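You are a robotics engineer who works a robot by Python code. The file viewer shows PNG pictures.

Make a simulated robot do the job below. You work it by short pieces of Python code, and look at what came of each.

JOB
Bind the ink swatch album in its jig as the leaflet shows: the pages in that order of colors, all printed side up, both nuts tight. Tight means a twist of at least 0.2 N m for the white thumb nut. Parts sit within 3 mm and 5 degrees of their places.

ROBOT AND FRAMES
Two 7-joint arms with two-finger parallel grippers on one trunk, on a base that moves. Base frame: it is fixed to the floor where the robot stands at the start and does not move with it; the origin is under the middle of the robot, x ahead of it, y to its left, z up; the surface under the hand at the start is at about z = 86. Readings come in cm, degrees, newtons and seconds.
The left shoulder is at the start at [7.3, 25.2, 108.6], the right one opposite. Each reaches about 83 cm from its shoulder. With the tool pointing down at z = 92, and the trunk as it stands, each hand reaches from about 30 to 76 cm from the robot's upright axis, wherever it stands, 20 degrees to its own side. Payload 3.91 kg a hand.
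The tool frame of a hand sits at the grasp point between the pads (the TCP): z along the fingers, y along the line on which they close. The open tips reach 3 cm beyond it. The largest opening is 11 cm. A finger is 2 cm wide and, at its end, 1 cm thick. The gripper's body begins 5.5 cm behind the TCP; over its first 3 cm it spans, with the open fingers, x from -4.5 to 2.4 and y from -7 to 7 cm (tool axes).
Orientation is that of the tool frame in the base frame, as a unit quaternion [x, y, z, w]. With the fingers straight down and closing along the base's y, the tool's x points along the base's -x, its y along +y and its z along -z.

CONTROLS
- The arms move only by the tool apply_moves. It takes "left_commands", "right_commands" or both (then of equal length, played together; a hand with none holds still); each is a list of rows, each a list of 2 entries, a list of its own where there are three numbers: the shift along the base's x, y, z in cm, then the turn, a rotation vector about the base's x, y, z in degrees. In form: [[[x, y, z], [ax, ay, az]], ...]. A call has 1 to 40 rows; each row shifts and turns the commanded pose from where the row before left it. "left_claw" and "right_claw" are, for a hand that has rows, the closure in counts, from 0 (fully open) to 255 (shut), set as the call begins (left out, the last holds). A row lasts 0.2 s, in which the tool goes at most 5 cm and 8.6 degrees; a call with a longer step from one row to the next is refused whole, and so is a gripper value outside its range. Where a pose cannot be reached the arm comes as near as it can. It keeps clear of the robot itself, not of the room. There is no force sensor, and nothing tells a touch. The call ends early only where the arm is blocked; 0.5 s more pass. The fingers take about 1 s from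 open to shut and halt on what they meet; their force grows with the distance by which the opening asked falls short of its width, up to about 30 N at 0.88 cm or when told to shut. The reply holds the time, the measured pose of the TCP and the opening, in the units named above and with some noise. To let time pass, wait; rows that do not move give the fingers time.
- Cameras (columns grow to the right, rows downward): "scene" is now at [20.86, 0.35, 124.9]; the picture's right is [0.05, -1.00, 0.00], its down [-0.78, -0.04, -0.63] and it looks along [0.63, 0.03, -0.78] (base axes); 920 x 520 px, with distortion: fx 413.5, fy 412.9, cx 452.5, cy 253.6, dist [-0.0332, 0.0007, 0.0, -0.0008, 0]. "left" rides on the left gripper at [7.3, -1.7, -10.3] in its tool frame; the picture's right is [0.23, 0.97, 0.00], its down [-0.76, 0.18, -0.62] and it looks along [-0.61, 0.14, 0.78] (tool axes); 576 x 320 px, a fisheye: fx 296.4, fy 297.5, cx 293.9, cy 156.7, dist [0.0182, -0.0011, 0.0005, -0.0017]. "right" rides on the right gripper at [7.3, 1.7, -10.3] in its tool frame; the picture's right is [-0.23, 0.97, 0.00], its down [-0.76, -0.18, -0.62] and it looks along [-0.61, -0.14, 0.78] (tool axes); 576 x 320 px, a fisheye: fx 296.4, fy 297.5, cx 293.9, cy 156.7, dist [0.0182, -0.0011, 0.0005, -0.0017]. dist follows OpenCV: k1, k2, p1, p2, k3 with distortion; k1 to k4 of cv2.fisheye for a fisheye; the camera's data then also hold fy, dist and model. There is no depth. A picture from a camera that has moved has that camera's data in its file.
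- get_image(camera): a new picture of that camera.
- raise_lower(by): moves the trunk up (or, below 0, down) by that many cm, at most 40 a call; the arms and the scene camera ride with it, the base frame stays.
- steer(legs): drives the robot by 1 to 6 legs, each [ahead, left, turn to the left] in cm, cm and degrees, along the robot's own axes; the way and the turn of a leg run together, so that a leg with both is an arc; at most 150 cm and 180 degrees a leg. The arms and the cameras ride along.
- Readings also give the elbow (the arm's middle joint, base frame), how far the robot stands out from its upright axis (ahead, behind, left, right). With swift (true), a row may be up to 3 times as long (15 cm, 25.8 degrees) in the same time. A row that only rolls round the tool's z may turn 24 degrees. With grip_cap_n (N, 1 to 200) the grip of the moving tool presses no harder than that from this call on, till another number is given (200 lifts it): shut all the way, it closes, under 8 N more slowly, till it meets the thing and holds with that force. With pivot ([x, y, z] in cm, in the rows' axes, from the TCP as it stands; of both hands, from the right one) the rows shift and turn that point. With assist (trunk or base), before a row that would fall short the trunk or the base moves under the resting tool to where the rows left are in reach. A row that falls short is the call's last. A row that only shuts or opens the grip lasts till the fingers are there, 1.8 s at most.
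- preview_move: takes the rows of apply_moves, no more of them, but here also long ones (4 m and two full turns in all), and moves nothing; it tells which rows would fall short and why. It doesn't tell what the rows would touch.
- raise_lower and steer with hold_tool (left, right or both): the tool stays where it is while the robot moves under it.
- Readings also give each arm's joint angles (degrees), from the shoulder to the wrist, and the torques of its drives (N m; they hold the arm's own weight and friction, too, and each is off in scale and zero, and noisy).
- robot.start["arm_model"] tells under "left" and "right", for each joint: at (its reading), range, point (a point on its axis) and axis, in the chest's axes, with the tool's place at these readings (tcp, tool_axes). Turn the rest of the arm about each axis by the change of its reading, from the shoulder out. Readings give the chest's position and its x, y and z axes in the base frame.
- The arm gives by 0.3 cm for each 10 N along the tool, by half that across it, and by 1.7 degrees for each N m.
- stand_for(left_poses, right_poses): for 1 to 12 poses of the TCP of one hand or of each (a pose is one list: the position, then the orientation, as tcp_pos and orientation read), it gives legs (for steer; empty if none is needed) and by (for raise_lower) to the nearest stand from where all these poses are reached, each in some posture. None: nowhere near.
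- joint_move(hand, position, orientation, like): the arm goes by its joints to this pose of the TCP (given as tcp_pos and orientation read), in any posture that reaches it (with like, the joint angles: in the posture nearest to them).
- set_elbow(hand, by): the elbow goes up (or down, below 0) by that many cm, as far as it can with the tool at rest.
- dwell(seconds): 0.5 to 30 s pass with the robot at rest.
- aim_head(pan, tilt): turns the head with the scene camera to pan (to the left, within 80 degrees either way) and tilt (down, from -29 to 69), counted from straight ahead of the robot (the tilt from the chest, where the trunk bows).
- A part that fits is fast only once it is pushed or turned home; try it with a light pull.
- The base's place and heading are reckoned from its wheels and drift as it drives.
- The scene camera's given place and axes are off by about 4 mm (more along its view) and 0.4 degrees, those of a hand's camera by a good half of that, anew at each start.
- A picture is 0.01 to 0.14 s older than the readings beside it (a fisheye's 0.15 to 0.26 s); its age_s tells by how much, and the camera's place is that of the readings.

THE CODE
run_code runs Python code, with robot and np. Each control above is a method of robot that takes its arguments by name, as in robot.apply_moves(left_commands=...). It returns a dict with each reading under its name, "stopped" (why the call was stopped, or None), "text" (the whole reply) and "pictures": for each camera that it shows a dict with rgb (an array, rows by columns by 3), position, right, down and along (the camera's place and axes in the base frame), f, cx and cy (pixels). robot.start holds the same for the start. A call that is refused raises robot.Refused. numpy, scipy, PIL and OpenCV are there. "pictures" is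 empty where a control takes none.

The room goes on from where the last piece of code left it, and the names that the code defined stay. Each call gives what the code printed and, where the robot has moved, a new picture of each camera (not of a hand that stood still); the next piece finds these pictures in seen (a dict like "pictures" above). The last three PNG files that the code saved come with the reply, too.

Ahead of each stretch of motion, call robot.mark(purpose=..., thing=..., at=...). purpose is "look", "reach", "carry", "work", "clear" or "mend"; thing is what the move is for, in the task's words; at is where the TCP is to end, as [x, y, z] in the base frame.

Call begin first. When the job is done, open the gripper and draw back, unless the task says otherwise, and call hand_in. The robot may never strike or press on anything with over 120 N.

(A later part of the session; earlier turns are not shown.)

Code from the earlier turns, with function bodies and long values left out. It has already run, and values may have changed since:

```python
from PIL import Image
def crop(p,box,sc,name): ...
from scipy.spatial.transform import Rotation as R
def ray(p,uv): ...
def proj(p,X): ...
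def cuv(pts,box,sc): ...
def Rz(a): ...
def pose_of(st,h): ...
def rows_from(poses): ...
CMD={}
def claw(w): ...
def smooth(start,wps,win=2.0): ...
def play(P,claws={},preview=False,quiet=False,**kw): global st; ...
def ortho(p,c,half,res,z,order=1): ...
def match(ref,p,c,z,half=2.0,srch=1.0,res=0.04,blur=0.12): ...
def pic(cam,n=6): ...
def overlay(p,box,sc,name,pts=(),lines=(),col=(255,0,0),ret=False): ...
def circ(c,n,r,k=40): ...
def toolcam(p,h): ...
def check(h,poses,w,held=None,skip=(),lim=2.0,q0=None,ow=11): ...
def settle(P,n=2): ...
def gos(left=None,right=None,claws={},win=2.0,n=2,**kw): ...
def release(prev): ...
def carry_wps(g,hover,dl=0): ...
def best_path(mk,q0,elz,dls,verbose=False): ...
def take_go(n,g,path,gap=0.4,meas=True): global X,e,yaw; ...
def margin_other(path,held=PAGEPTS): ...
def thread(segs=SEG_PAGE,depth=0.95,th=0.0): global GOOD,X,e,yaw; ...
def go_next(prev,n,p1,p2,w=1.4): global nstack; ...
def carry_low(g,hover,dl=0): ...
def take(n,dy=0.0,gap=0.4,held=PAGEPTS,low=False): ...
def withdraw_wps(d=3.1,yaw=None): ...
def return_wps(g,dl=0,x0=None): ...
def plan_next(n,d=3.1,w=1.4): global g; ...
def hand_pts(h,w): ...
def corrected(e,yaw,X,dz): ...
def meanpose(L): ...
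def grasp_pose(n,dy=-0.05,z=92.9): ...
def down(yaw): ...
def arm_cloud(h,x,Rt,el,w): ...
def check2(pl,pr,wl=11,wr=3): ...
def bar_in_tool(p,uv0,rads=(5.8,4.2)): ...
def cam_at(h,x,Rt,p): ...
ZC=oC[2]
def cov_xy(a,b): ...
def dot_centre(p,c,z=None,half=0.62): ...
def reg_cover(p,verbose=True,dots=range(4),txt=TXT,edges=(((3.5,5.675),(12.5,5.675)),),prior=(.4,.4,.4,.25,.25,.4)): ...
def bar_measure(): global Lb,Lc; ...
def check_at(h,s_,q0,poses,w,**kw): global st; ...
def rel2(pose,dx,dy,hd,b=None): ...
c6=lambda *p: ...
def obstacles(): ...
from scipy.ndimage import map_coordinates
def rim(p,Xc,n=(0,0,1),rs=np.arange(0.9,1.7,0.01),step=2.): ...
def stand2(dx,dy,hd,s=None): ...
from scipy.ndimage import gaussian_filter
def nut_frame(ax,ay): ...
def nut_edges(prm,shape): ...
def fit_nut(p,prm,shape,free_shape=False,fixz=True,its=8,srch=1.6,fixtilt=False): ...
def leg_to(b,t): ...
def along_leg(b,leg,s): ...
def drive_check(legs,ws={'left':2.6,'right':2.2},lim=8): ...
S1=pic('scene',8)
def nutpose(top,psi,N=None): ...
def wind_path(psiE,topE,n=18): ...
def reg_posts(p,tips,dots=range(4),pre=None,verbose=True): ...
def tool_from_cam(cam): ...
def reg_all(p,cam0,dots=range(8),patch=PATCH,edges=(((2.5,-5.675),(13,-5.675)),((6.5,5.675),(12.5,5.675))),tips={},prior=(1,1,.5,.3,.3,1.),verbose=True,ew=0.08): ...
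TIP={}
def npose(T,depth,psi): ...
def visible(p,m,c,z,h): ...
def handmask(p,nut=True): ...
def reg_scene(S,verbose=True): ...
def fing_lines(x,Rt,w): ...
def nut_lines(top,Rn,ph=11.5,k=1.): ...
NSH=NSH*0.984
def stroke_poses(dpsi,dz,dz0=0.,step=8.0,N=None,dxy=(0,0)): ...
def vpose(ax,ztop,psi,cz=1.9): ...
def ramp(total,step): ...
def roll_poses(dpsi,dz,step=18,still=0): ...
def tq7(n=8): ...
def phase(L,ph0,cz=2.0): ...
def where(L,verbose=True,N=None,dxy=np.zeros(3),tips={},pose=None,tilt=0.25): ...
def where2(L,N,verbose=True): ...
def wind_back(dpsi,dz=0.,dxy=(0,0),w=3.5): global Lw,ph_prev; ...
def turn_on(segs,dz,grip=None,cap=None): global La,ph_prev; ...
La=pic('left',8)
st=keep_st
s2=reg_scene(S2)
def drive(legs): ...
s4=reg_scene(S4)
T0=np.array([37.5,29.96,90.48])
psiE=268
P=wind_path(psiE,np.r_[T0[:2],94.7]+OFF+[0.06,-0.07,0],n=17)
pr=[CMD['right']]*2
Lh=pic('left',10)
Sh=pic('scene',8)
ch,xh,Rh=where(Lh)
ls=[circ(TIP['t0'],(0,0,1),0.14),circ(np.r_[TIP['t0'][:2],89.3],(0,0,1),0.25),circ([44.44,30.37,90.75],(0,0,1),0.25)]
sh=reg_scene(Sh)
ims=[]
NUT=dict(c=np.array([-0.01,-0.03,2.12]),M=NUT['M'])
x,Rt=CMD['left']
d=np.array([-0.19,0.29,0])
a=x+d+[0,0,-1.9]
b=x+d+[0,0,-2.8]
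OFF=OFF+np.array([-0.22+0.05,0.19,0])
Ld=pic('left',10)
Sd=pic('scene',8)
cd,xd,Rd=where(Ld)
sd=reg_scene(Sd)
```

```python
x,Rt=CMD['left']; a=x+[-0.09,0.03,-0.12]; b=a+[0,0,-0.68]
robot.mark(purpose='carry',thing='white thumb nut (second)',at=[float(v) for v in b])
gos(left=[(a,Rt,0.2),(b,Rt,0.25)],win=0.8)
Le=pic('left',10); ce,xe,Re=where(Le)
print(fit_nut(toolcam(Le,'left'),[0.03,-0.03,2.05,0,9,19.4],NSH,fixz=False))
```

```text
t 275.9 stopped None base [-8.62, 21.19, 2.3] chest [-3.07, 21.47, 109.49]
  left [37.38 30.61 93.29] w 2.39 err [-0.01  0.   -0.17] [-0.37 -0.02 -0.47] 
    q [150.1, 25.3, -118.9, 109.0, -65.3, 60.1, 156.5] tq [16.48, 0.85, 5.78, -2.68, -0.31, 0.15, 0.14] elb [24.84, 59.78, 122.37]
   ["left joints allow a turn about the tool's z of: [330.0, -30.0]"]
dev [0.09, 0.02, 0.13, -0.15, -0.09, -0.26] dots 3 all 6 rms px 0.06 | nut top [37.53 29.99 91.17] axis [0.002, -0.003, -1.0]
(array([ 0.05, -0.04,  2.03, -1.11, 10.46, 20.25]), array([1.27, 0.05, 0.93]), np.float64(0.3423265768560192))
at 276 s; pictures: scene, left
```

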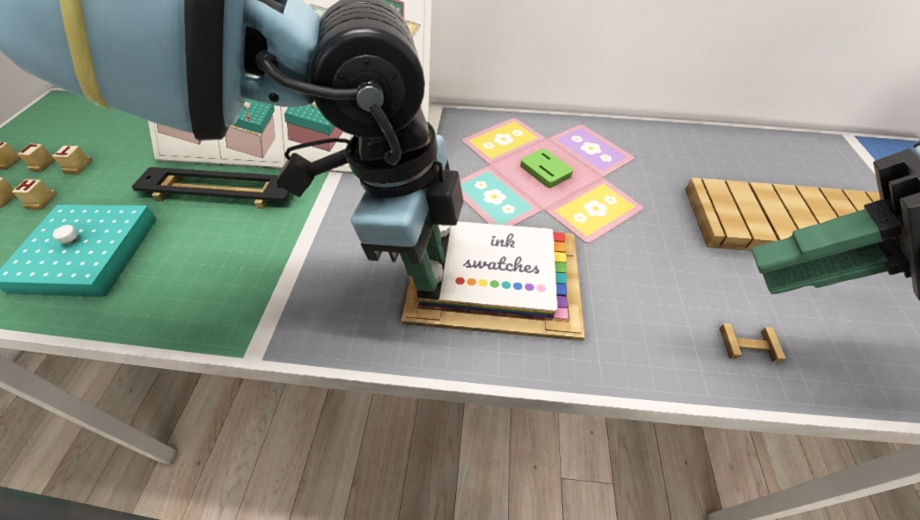

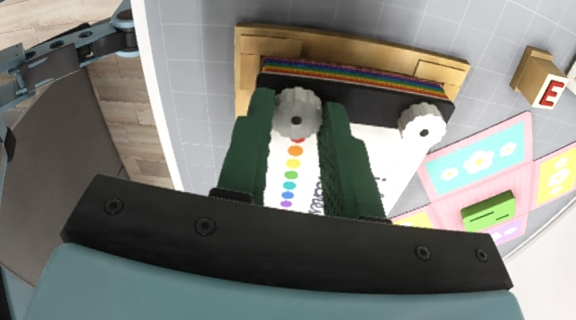

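```python
NUT=dict(c=np.array([0.02,-0.035,2.08]),M=NUT['M'])
P=stroke_poses(-308,-0.08,0.0,step=11)
tr=check('left',P,2.4,lim=1.5,skip=('t0',))
if tr[-1][0][6]>-168:
    robot.mark(purpose='work',thing='white thumb nut (near post)',at=[float(v) for v in P[-1][0]])
    play(settle({'left':P},2),swift=True,grip_cap_n=22)
    Lg=pic('left',10); cg,xg,Rg=where(Lg)
    print(fit_nut(toolcam(Lg,'left'),[0.03,-0.03,2.05,0,9,19.4],NSH,fixz=False)); crop(Lg,(230,60,370,200),7,'a.png')
```

```text
rows 29 near: {('fing', 'stack'): (1.15, 26.0)}
  q end [ 132.   30.  -96.  113.  -87.   80. -139.] min|j6| 60 maxerr 0.00
t 282.2 stopped None base [-8.62, 21.19, 2.3] chest [-3.02, 21.53, 109.2]
  left [37.13 30.37 93.24] w 2.45 err [-0.03 -0.15 -0.14] [-0.13 -0.31 -0.64] 
    q [132.1, 29.7, -95.7, 113.5, -87.1, 79.8, -139.3] tq [17.08, 1.0, 7.32, -1.55, -0.31, 0.45, 0.02] elb [26.72, 61.95, 113.57]
   ["left joints allow a turn about the tool's z of: [30.0, -310.0]"]
dev [0.0, 0.0, 0.18, -0.03, -0.0, 0.14] dots 5 all 5 rms px 0.03 | nut top [37.44 30.   91.17] axis [0.0, -0.001, -1.0]
(array([ 0.05, -0.04,  2.05, -0.35, 10.39, 20.29]), array([1.27, 0.05, 0.93]), np.float64(0.31122210432272246))
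at 282 s; pictures: scene, left, a.png
```

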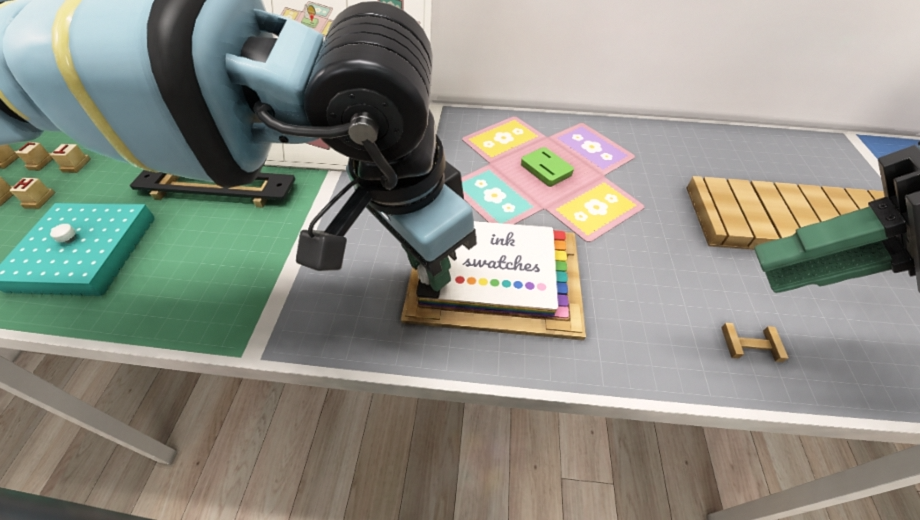

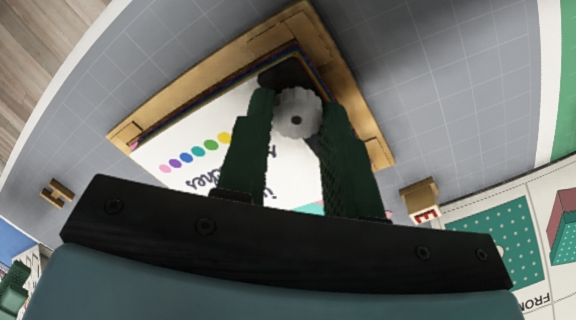

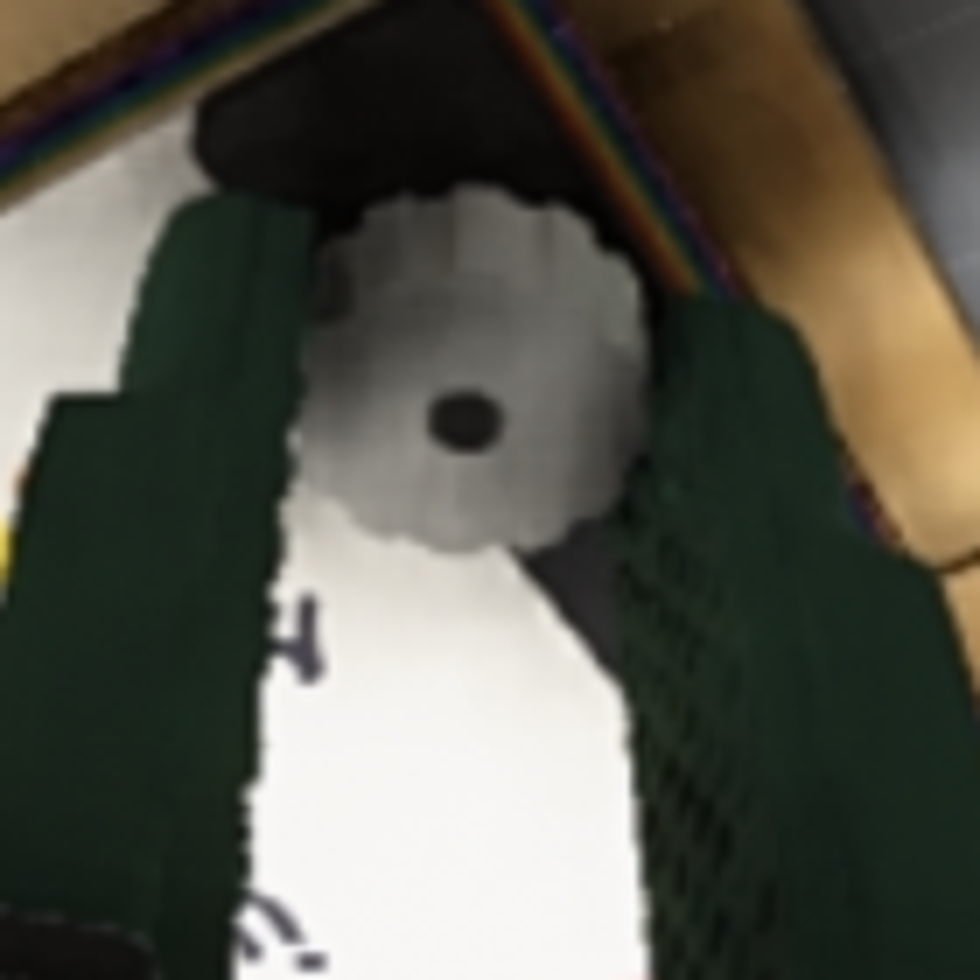

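```python
x,Rt=CMD['left']; c0=x+Rt@NUT['c']; psi_now=psiE-308; print(c0,np.abs(Rt-down(psi_now)@NUT['M'].T).max())
AX0=c0[:2]+[-0.01,-0.02]
def upright_path(psiW,ztop):
    xe,Re_=vpose(AX0,ztop,psiW,cz=1.95); ce_=np.array([0,0,1.95]); c1=xe+Re_@ce_; P=[(x,Rt)]
    for u in ramp(psiW-psi_now,22):
        v=min(1,u/0.6); v=3*v*v-2*v**3
        Rr=down(psi_now+(psiW-psi_now)*u)@R.from_rotvec(R.from_matrix(NUT['M'].T).as_rotvec()*(1-v)).as_matrix()
        cc_=NUT['c']*(1-v)+ce_*v; P.append((c0*(1-v)+c1*v-Rr@cc_,Rr))
    P[1]=P[0]; return P
psiW=266; P=upright_path(psiW,91.08); tr=check('left',P,3.6,lim=1.5,skip=('t0',))
psiW=psiW+round(160-tr[-1][0][6]); P=upright_path(psiW,91.08); tr=check('left',P,3.6,lim=1.5,skip=('t0',)); print(psiW,max(np.linalg.norm(r_[1]) for r_ in rows_from(P)))
robot.mark(purpose='work',thing='white thumb nut (near post)',at=[float(v) for v in P[-1][0]])
play(settle({'left':P},2),{'left':claw(3.6)},swift=True)
Lw=pic('left',10); crop(Lw,(0,0,576,320),2,'a.png')
r_=phase(Lw,0); ph_prev=r_[0][5]; print(r_); cw,xw,Rw=where2(Lw,dict(c=r_[0][:3],M=np.eye(3)))
```

```text
[37.36 30.33 91.31] 3.3306690738754696e-16
rows 16 near: {('fing', 'stack'): (1.15, 3.0)}
  q end [ 148.   22. -114.  106.  -69.   71.  160.] min|j6| 71 maxerr 0.00
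rows 16 near: {('fing', 'stack'): (1.15, 3.0)}
  q end [ 148.   22. -114.  106.  -69.   71.  160.] min|j6| 71 maxerr 0.00
266 21.90102457676622
t 286.4 stopped None base [-8.62, 21.19, 2.3] chest [-3.01, 21.56, 109.25]
  left [37.4  30.26 93.12] w 3.55 err [ 0.05 -0.05 -0.19] [-0.34 -0.31 -0.46] 
    q [148.2, 21.5, -115.2, 106.8, -68.9, 69.6, 159.2] tq [17.53, 0.48, 7.82, -2.6, 0.07, -0.03, 0.01] elb [26.26, 57.44, 121.73]
   ["left joints allow a turn about the tool's z of: [330.0, -30.0]"]
(array([-0.11,  0.04,  2.  , -0.86,  2.01, -3.2 ]), array([1.27, 0.05, 0.93]), np.float64(0.3723457604885003))
dev [0.02, 0.15, 0.18, -0.02, -0.19, -0.03] dots 2 all 5 rms px 0.09 | nut top [37.5  30.02 91.17] axis [0.003, -0.0, -1.0]
at 286 s; pictures: scene, left, a.png
```

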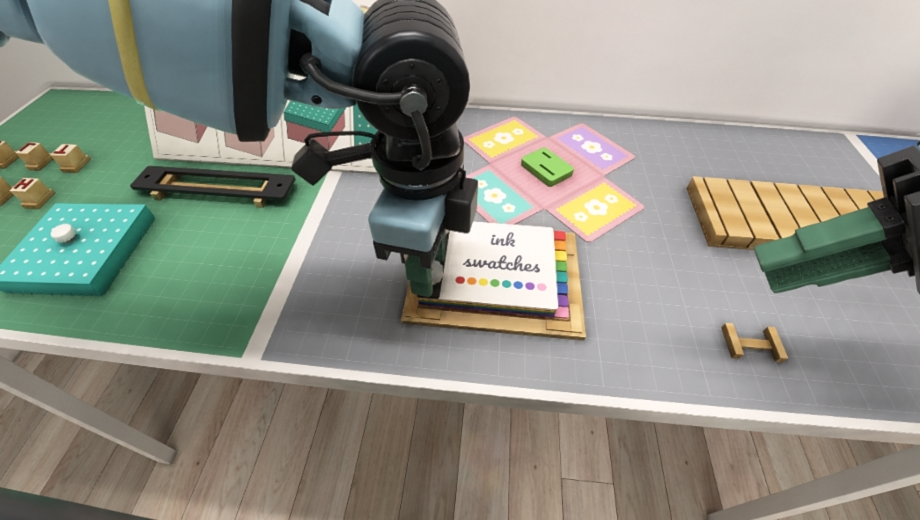

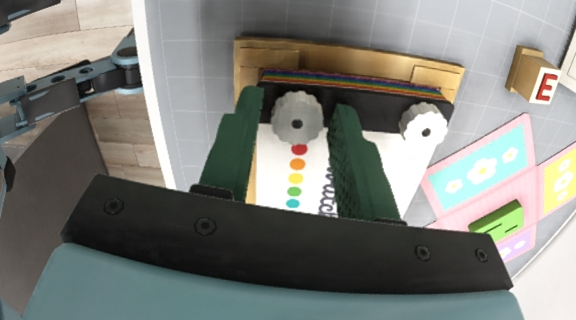

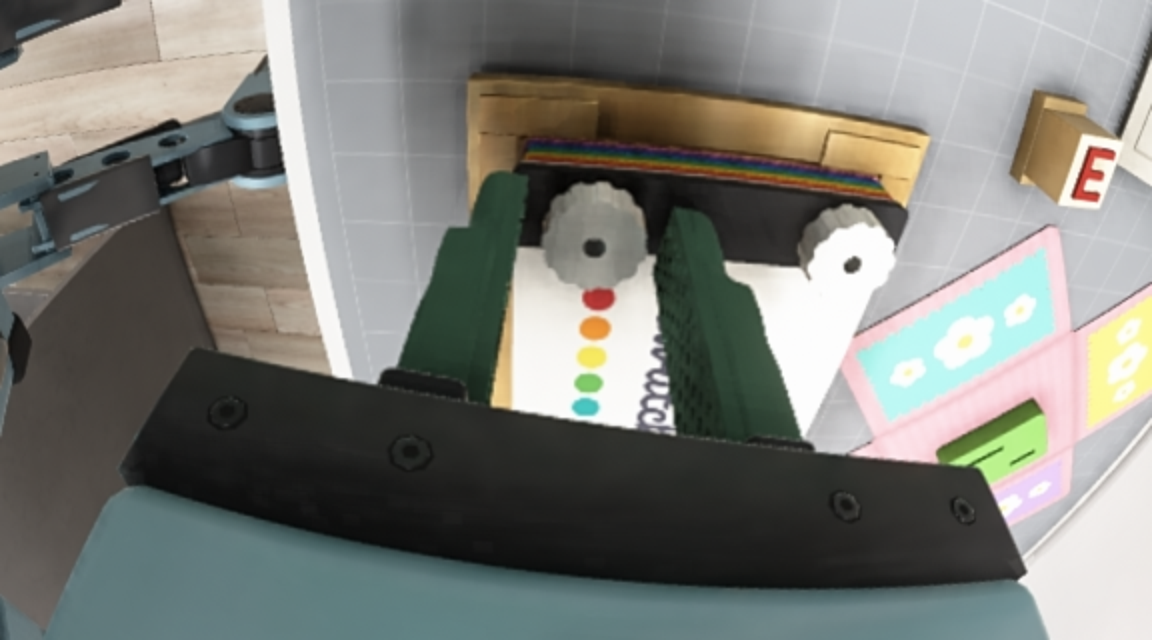

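```python
def stroke(d,dz,cap,dxy=(0,0),step=20):
    global ph_prev,La
    x,Rt=CMD['left']; x1=x+[dxy[0],dxy[1],0]
    P=[(x,Rt)]+([(x1,Rt)]*2 if any(dxy) else [(x,Rt)])+[(x1+[0,0,dz*u],Rz(d*u)@Rt) for u in ramp(d,step)[1:]]
    play(settle({'left':P},2),{'left':255},swift=True,quiet=True,grip_cap_n=cap)
    La=pic('left',8); r_=phase(La,ph_prev); dph=(r_[0][5]-ph_prev+15)%30-15; ph_prev=r_[0][5]
    t7=st['left_joint torques'][6]; er=np.degrees(R.from_matrix(pose_of(st,'left')[1]@CMD['left'][1].T).as_rotvec())[2]
    print('t',st['time_s'],'j7',st['left_joint angles'][6],'tq',st['left_joint torques'],'w',st['left_gripper_width'],'lag %.2f'%er,'slip %.1f'%dph,r_[0][:5],st['stopped'])
    where2(La,dict(c=r_[0][:3],M=np.eye(3)))
    return abs(dph)>3 or abs(t7-0.06)>0.12 or bool(st['stopped'])
robot.mark(purpose='work',thing='white thumb nut (near post)',at=[float(v) for v in CMD['left'][0]])
done=stroke(-322,-0.14,18,dxy=(0.03,-0.1))
if not done:
    wind_back(322,dz=0.0); done=stroke(-322,-0.11,18)
print(done); crop(La,(230,60,370,200),7,'a.png')
```

```text
t 290.9 j7 -158.1 tq [16.49, 0.53, 7.01, -0.74, 0.01, -0.13, 0.01] w 2.4 lag -0.46 slip -0.6 [ 0.03 -0.02  2.    0.18  1.48] None
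too few features
wound: t 294.9 j7 159.7 tq [17.87, 0.42, 7.93, -2.48, 0.17, 0.02, 0.03] [ 0.04  0.05  1.99 -1.33  0.38 18.85] None
dev [0.04, 0.04, 0.11, -0.05, -0.21, -0.28] dots 2 all 5 rms px 0.06 | nut top [37.56 29.97 90.97] axis [0.004, -0.001, -1.0]
t 299.9 j7 -158.2 tq [17.59, 0.74, 7.56, -0.59, -0.05, -0.04, 0.1] w 2.44 lag -0.46 slip 0.2 [ 0.04 -0.02  1.98 -0.03  1.29] None
too few features
False
at 300 s; pictures: scene, left, a.png
```

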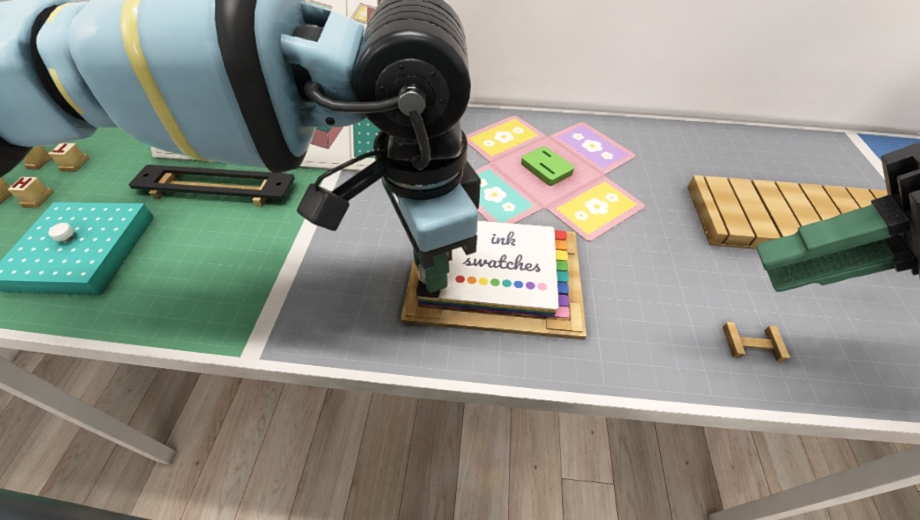

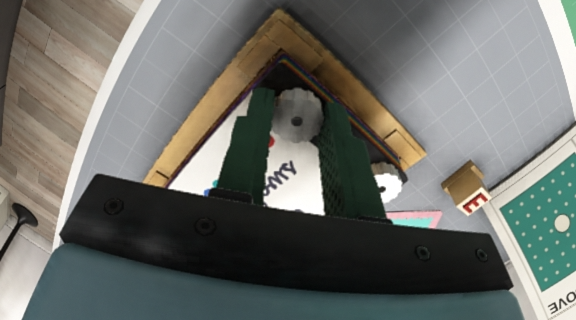

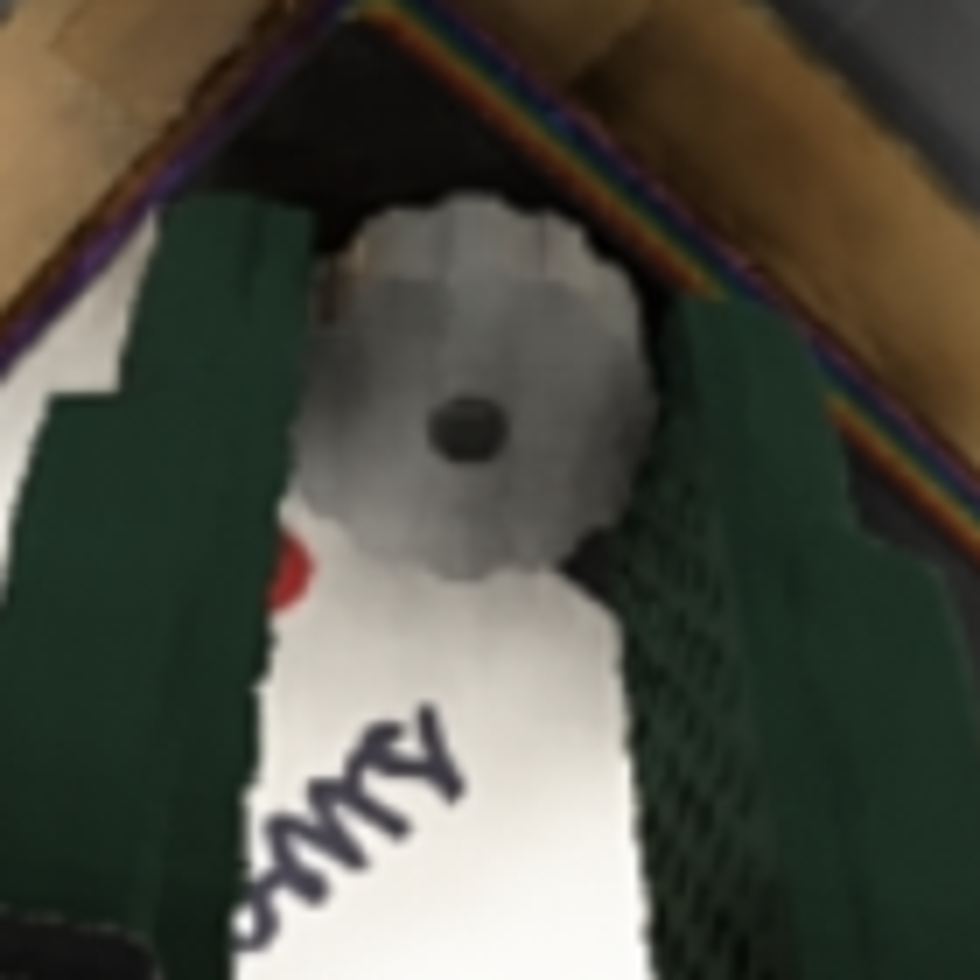

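```python
robot.mark(purpose='work',thing='white thumb nut (near post)',at=[float(v) for v in CMD['left'][0]])
wind_back(322,dz=0.0); done=stroke(-322,-0.11,18); print(done)
if not done:
    wind_back(322,dz=0.02); done=stroke(-160,-0.05,22); print(done)
crop(La,(230,60,370,200),7,'a.png')
```

```text
wound: t 303.9 j7 160.3 tq [17.84, 0.61, 7.69, -2.52, 0.04, -0.04, 0.04] [-0.03  0.01  1.94 -0.96  0.57 11.51] None
too few features
t 309.1 j7 -158.1 tq [17.92, 0.63, 7.72, -0.78, 0.02, 0.04, 0.07] w 2.46 lag -0.46 slip -1.0 [-0.04 -0.02  1.88  1.28  1.44] None
too few features
False
wound: t 313.2 j7 160.1 tq [18.09, 0.85, 8.06, -2.35, 0.13, 0.03, 0.02] [-0.    0.03  1.75 -0.68  0.85  3.72] None
dev [0.02, 0.09, -0.06, -0.04, -0.22, 0.09] dots 2 all 5 rms px 0.11 | nut top [37.52 29.97 90.84] axis [0.004, -0.001, -1.0]
t 316.4 j7 3.0 tq [19.05, 1.08, 8.0, -1.41, 0.04, 0.53, 0.03] w 2.4 lag -0.31 slip -0.1 [-0.   -0.01  1.75 -1.4   0.41] None
too few features
False
at 316 s; pictures: scene, left, a.png
```

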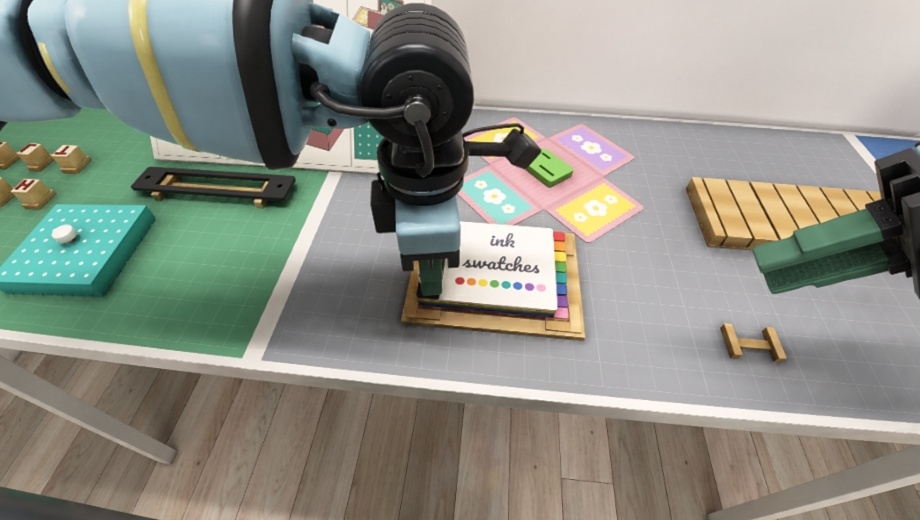

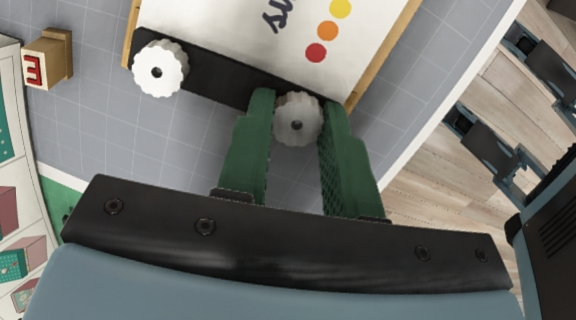

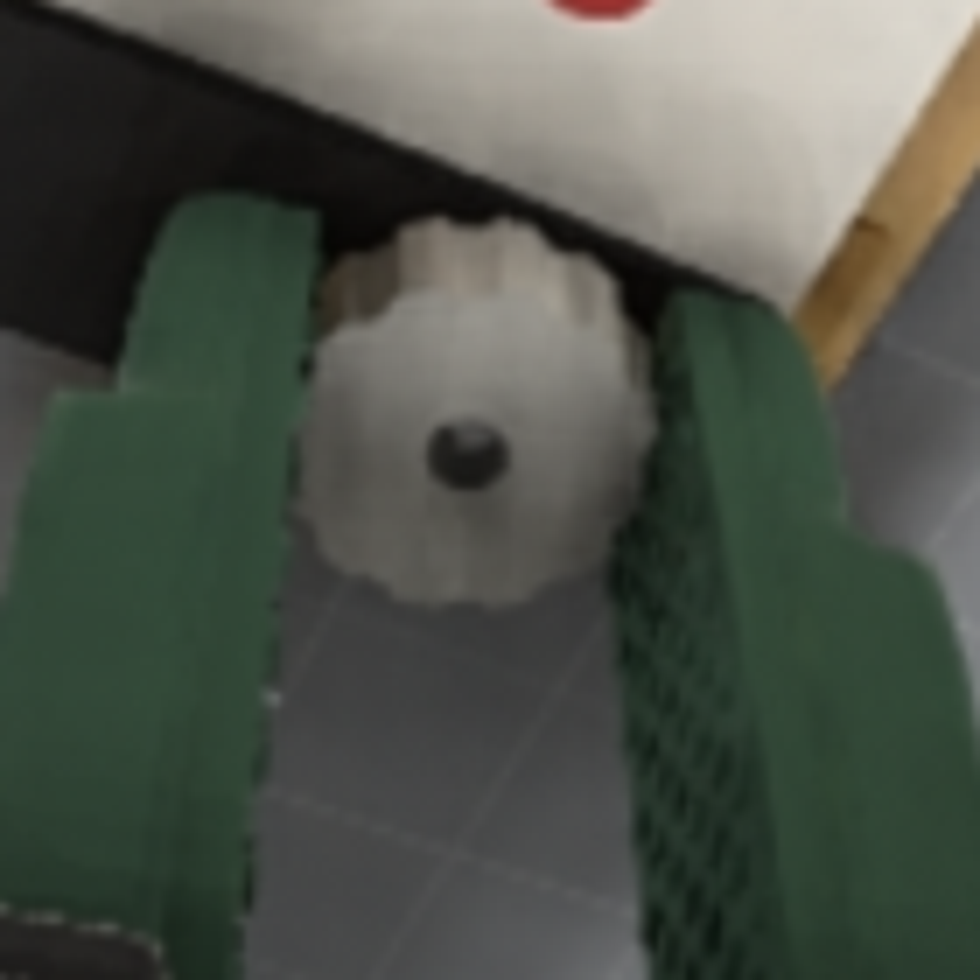

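```python
robot.mark(purpose='work',thing='white thumb nut (near post)',at=[float(v) for v in CMD['left'][0]])
def step_on(d,cap=26,step=14):
    global ph_prev,La
    play(settle({'left':roll_poses(d,0,step=step)},2),{'left':255},quiet=True,grip_cap_n=cap)
    La=pic('left',8); r_=phase(La,ph_prev,cz=1.8); dph=(r_[0][5]-ph_prev+15)%30-15; ph_prev=r_[0][5]
    t7=st['left_joint torques'][6]; er=np.degrees(R.from_matrix(pose_of(st,'left')[1]@CMD['left'][1].T).as_rotvec())[2]
    print('t',st['time_s'],'j7',st['left_joint angles'][6],'tq',st['left_joint torques'],'w',st['left_gripper_width'],'lag %.2f'%er,'slip %.1f'%dph,r_[0][:5],st['stopped'])
    return abs(dph)>3 or abs(t7-0.06)>0.12 or bool(st['stopped'])
for d in (-60,-50,-50):
    if step_on(d): break
crop(La,(230,60,370,200),7,'a.png')
```

```text
t 318.1 j7 -55.7 tq [18.32, -0.21, 8.38, 0.07, 0.57, 0.08, -0.27] w 2.4 lag 0.16 slip -7.1 [ 0.06 -0.02  1.76  0.14  1.22] None
at 318 s; pictures: scene, left, a.png
```

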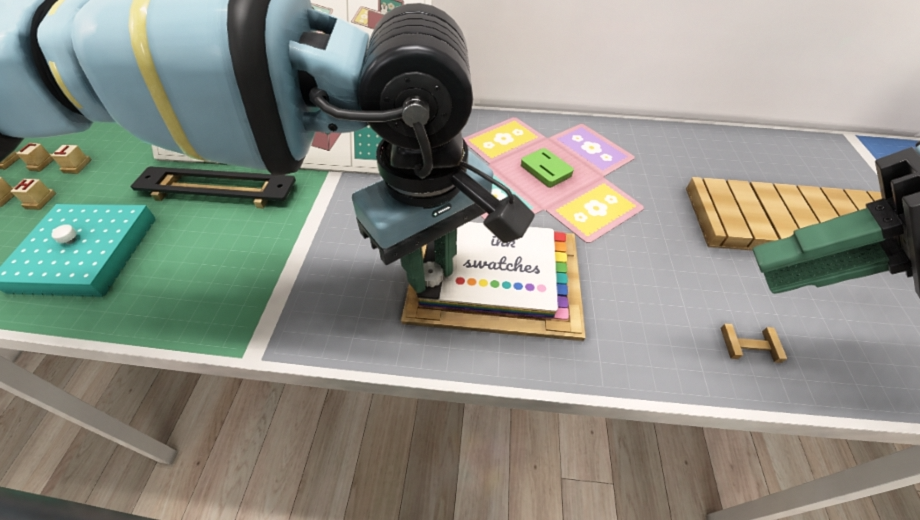

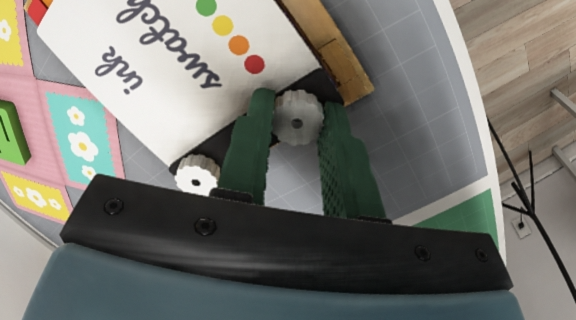

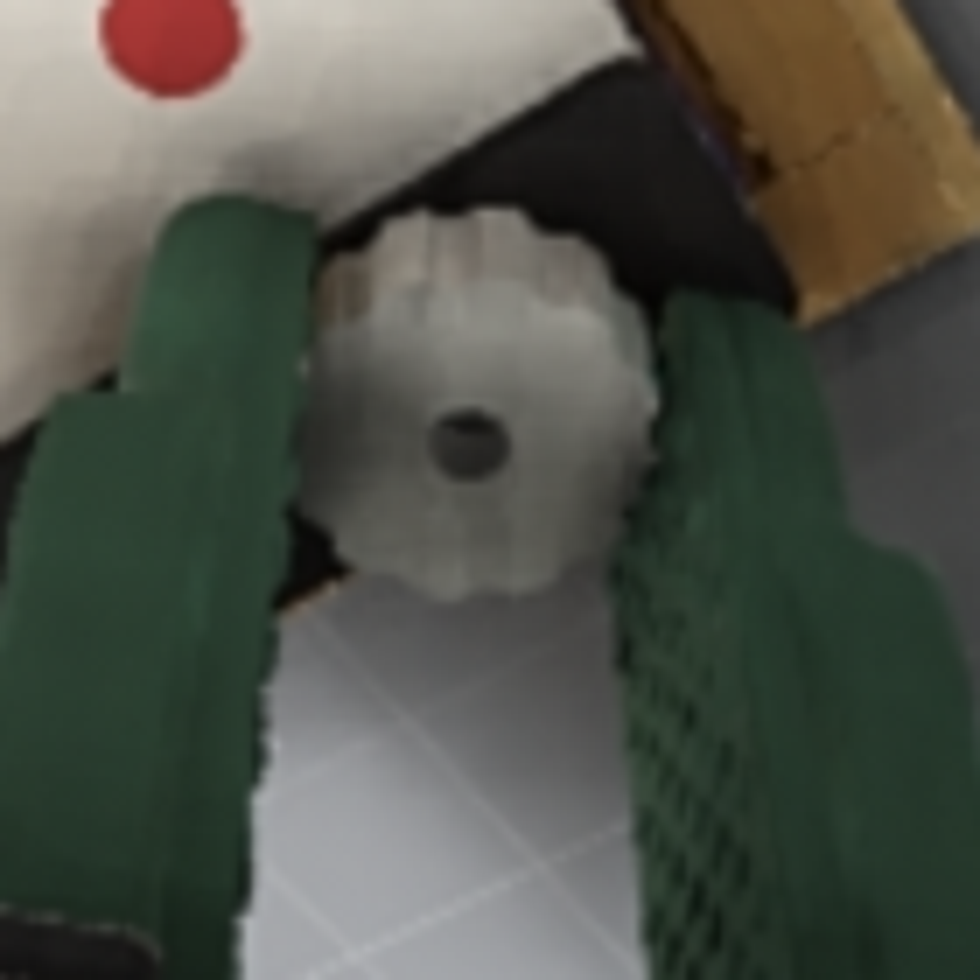

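```python
x,Rt=CMD['left']; fin=(np.array([31.,44.,104.]),Rz(-30)@Rt)
P=[(x,Rt)]+smooth(CMD['left'],[(x+[0,0,4],Rt,2.0),(x+[-1.5,4,8.5],Rz(-8)@Rt,3.5),(fin[0],fin[1],3.5)],1.5)
tr=check('left',P,5,skip=('t0',),lim=2)
robot.mark(purpose='clear',thing='white thumb nut (near post)',at=[float(v) for v in fin[0]])
play(settle({'left':P},2),{'left':claw(5.0)},grip_cap_n=200)
SF=pic('scene',12); LF=pic('left',10); crop(SF,(385,195,605,355),6,'a.png'); crop(LF,(0,0,576,320),2,'b.png')
```

```text
rows 10 near: {('fing', 'stack'): (0.82, 0.0)}
  q end [141.  51. -85. 122. -68. 100. -93.] min|j6| 85 maxerr 0.00
t 320.9 stopped None base [-8.62, 21.19, 2.3] chest [-2.98, 21.46, 109.08]
  left [ 31.01  43.95 103.6 ] w 4.99 err [ 0.01 -0.05 -0.4 ] [ 0.06 -0.45 -0.49] 
    q [142.4, 50.8, -87.3, 122.1, -68.6, 98.7, -93.5] tq [14.2, -2.0, 7.36, -2.31, 0.05, -0.03, 0.14] elb [18.47, 71.61, 116.91]
   ["left joints allow a turn about the tool's z of: [80.0, -270.0]"]
at 321 s; pictures: scene, left, a.png, b.png
```

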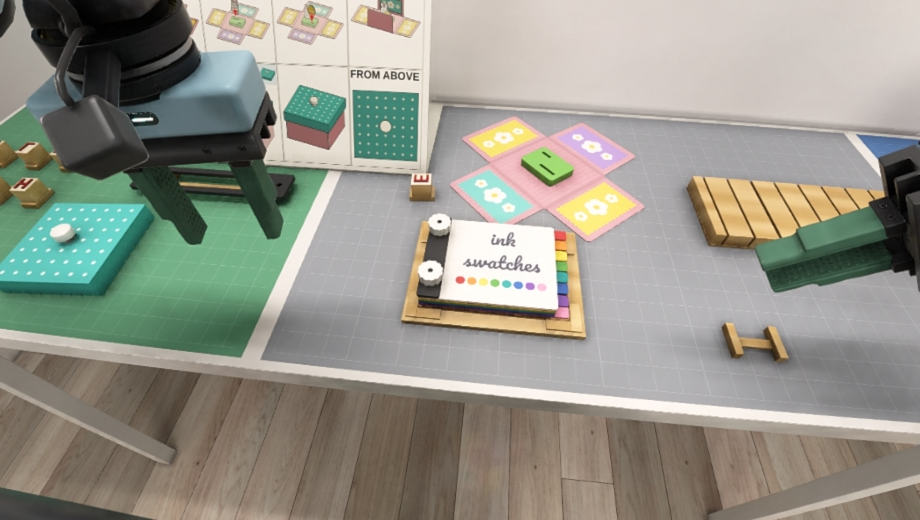

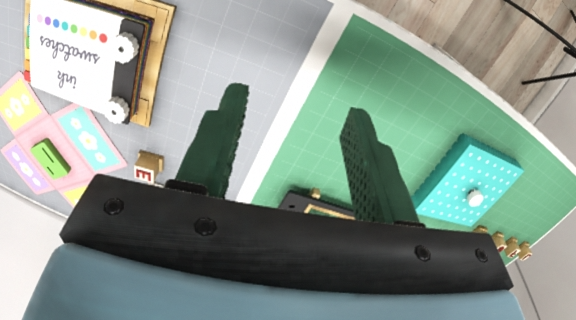

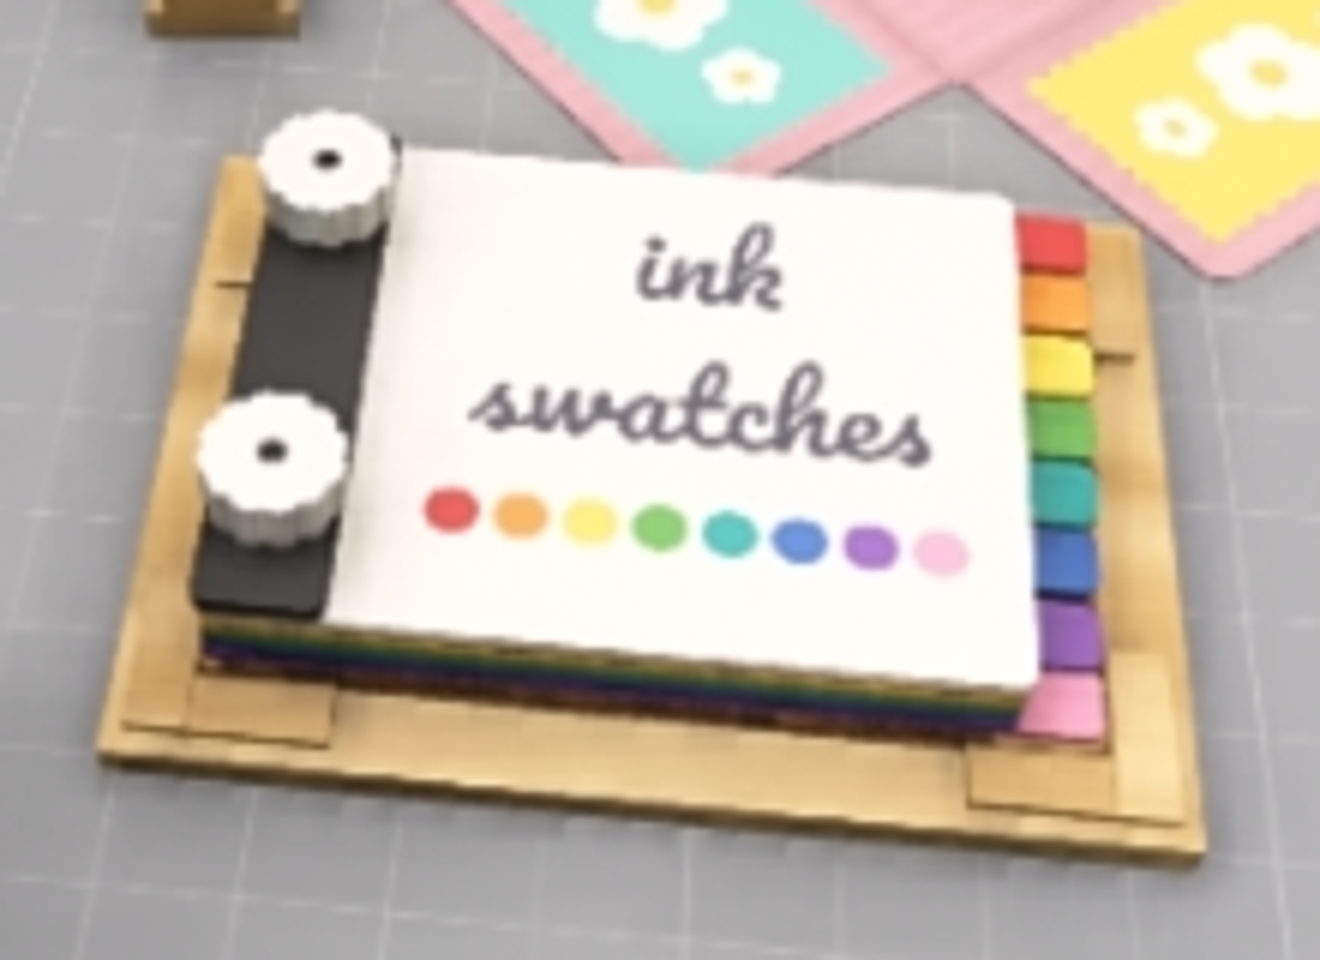

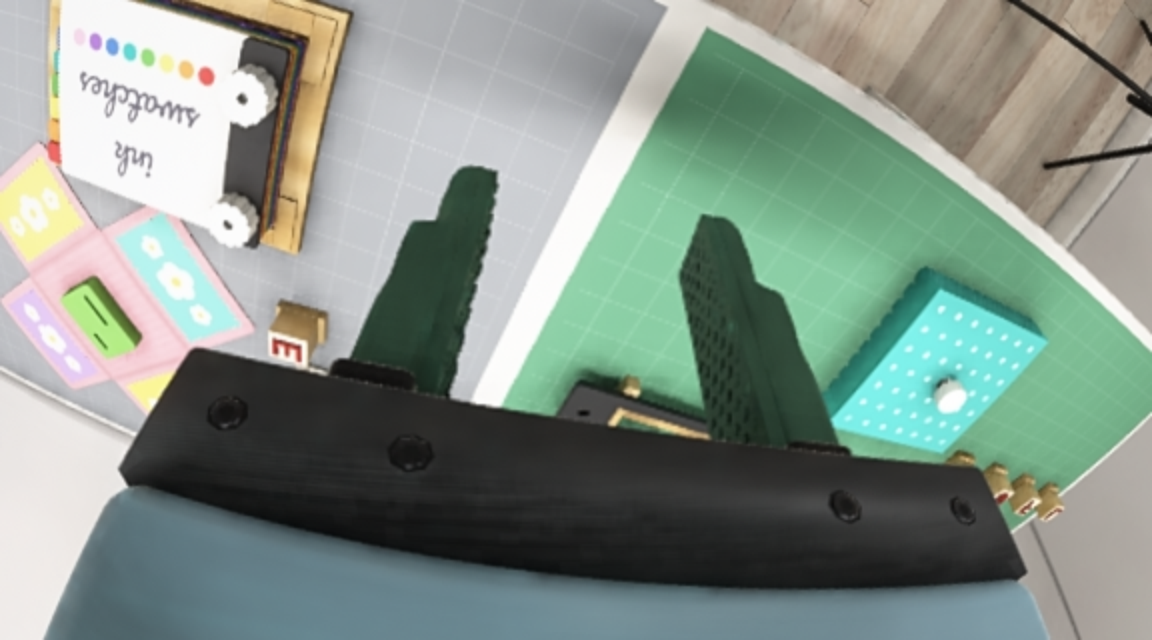

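```python
sf=reg_scene(SF)
for k,u in (('t1',cuv((327,159),(385,195),6)),('t0',cuv((272,450),(385,195),6))):
    d=ray(sf,u)[0]; o=sf['position']; t=((TIP[k][:2]-o[:2])@d[:2])/(d[:2]@d[:2]); print(k,'nut top',o+t*d)
def ribphase(p,c,z):
    I=p['rgb'].astype(float).mean(2); th=np.radians(np.arange(0,360,2.)); v=[]
    for r0 in (1.27,1.32,1.37):
        uv=proj(p,np.c_[c[0]+r0*np.cos(th),c[1]+r0*np.sin(th),np.full(len(th),z)]); v.append(map_coordinates(I,[uv[:,1],uv[:,0]],order=3))
    v=np.mean(v,0); v=v-gaussian_filter(v,8,mode='wrap'); cc=(v*np.exp(12j*th)).mean(); return round(np.degrees(np.angle(cc))/12,1),round(abs(cc),1)
print('far nut rib phase',[ribphase(p,(44.44,30.37),90.77) for p in (s2,s4,sf)])
A_=[ortho(p,(41,23.5),(8.5,12),0.025,ZC,3) for p in (s4,sf)]
Image.fromarray(np.hstack(A_).clip(0,255).astype(np.uint8)).save('a.png')
for nm,c,z,h in (('jig corner near left',(34.6,32.0),86.6,1.3),('jig corner near right',(35.6,15.0),86.6,1.3),('flower',(55.0,24.9),86.3,1.5)):
    print(nm,[ (match(sd0,sf,np.array(c),z,h,0.6,0.03,0.12)[0]-np.r_[c,z]).round(2) for sd0 in (reg_scene(S1,False),s4)])
```

```text
scene reg [0.31, 0.03, -0.19, -0.06, 0.09, -0.28] 11 rms 0.05
t1 nut top [44.44 30.36 90.81]
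t0 nut top [37.51 29.94 90.82]
far nut rib phase [(np.float64(13.6), np.float64(5.8)), (np.float64(13.3), np.float64(8.9)), (np.float64(13.9), np.float64(7.1))]
jig corner near left [array([-0.02, -0.18,  0.  ]), array([ 0.  , -0.01,  0.  ])]
jig corner near right [array([ 0.03, -0.15,  0.  ]), array([ 0., -0.,  0.])]
flower [array([0.01, 0.  , 0.  ]), array([ 0.02, -0.01,  0.  ])]
at 321 s; pictures: a.png
```

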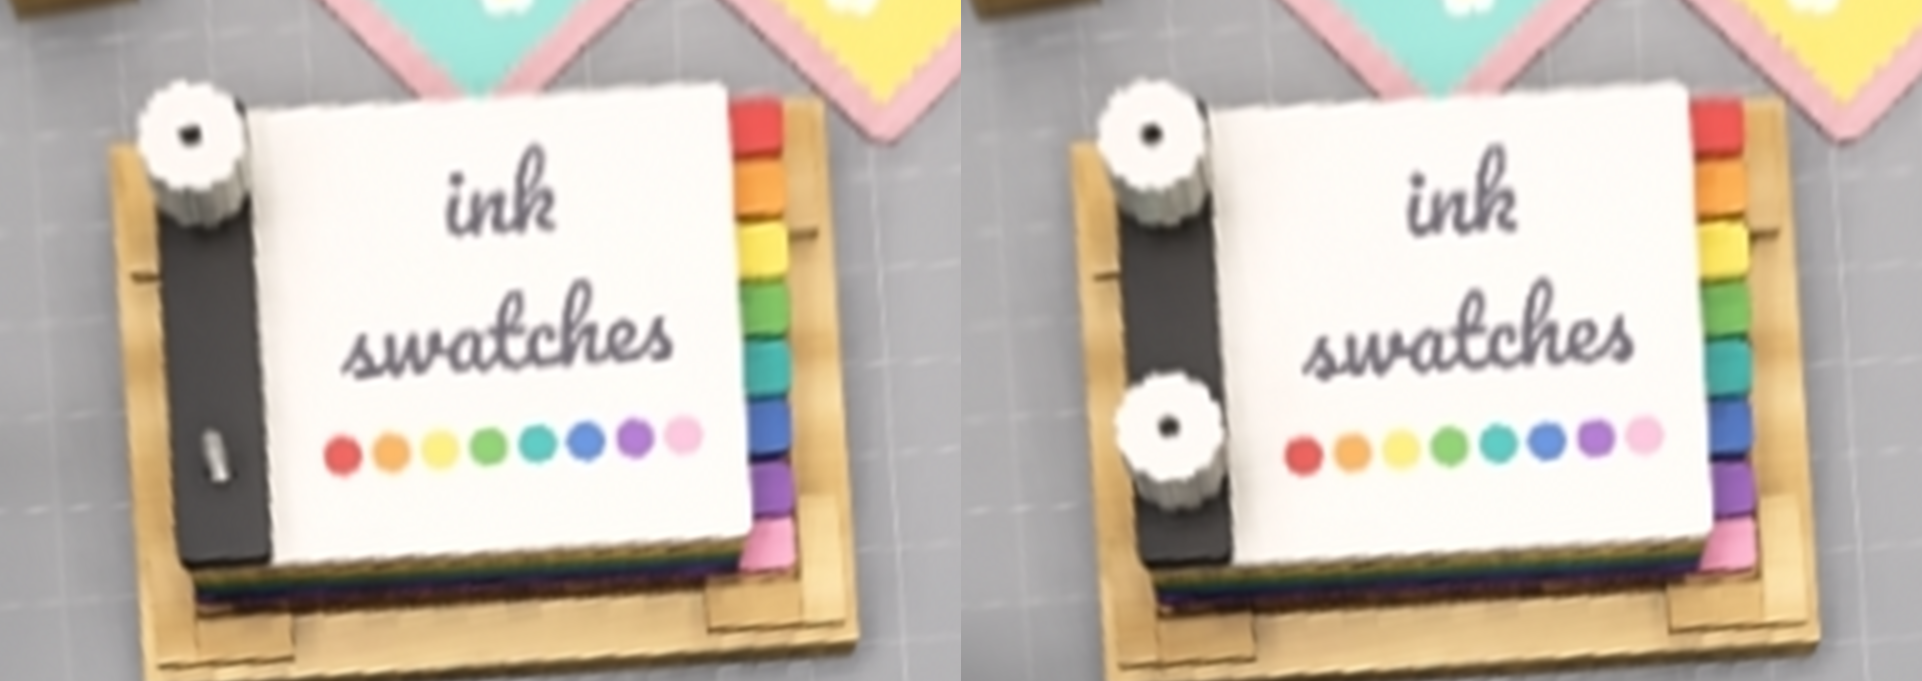

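Request:
hand_in()

```text
Handed in.
```

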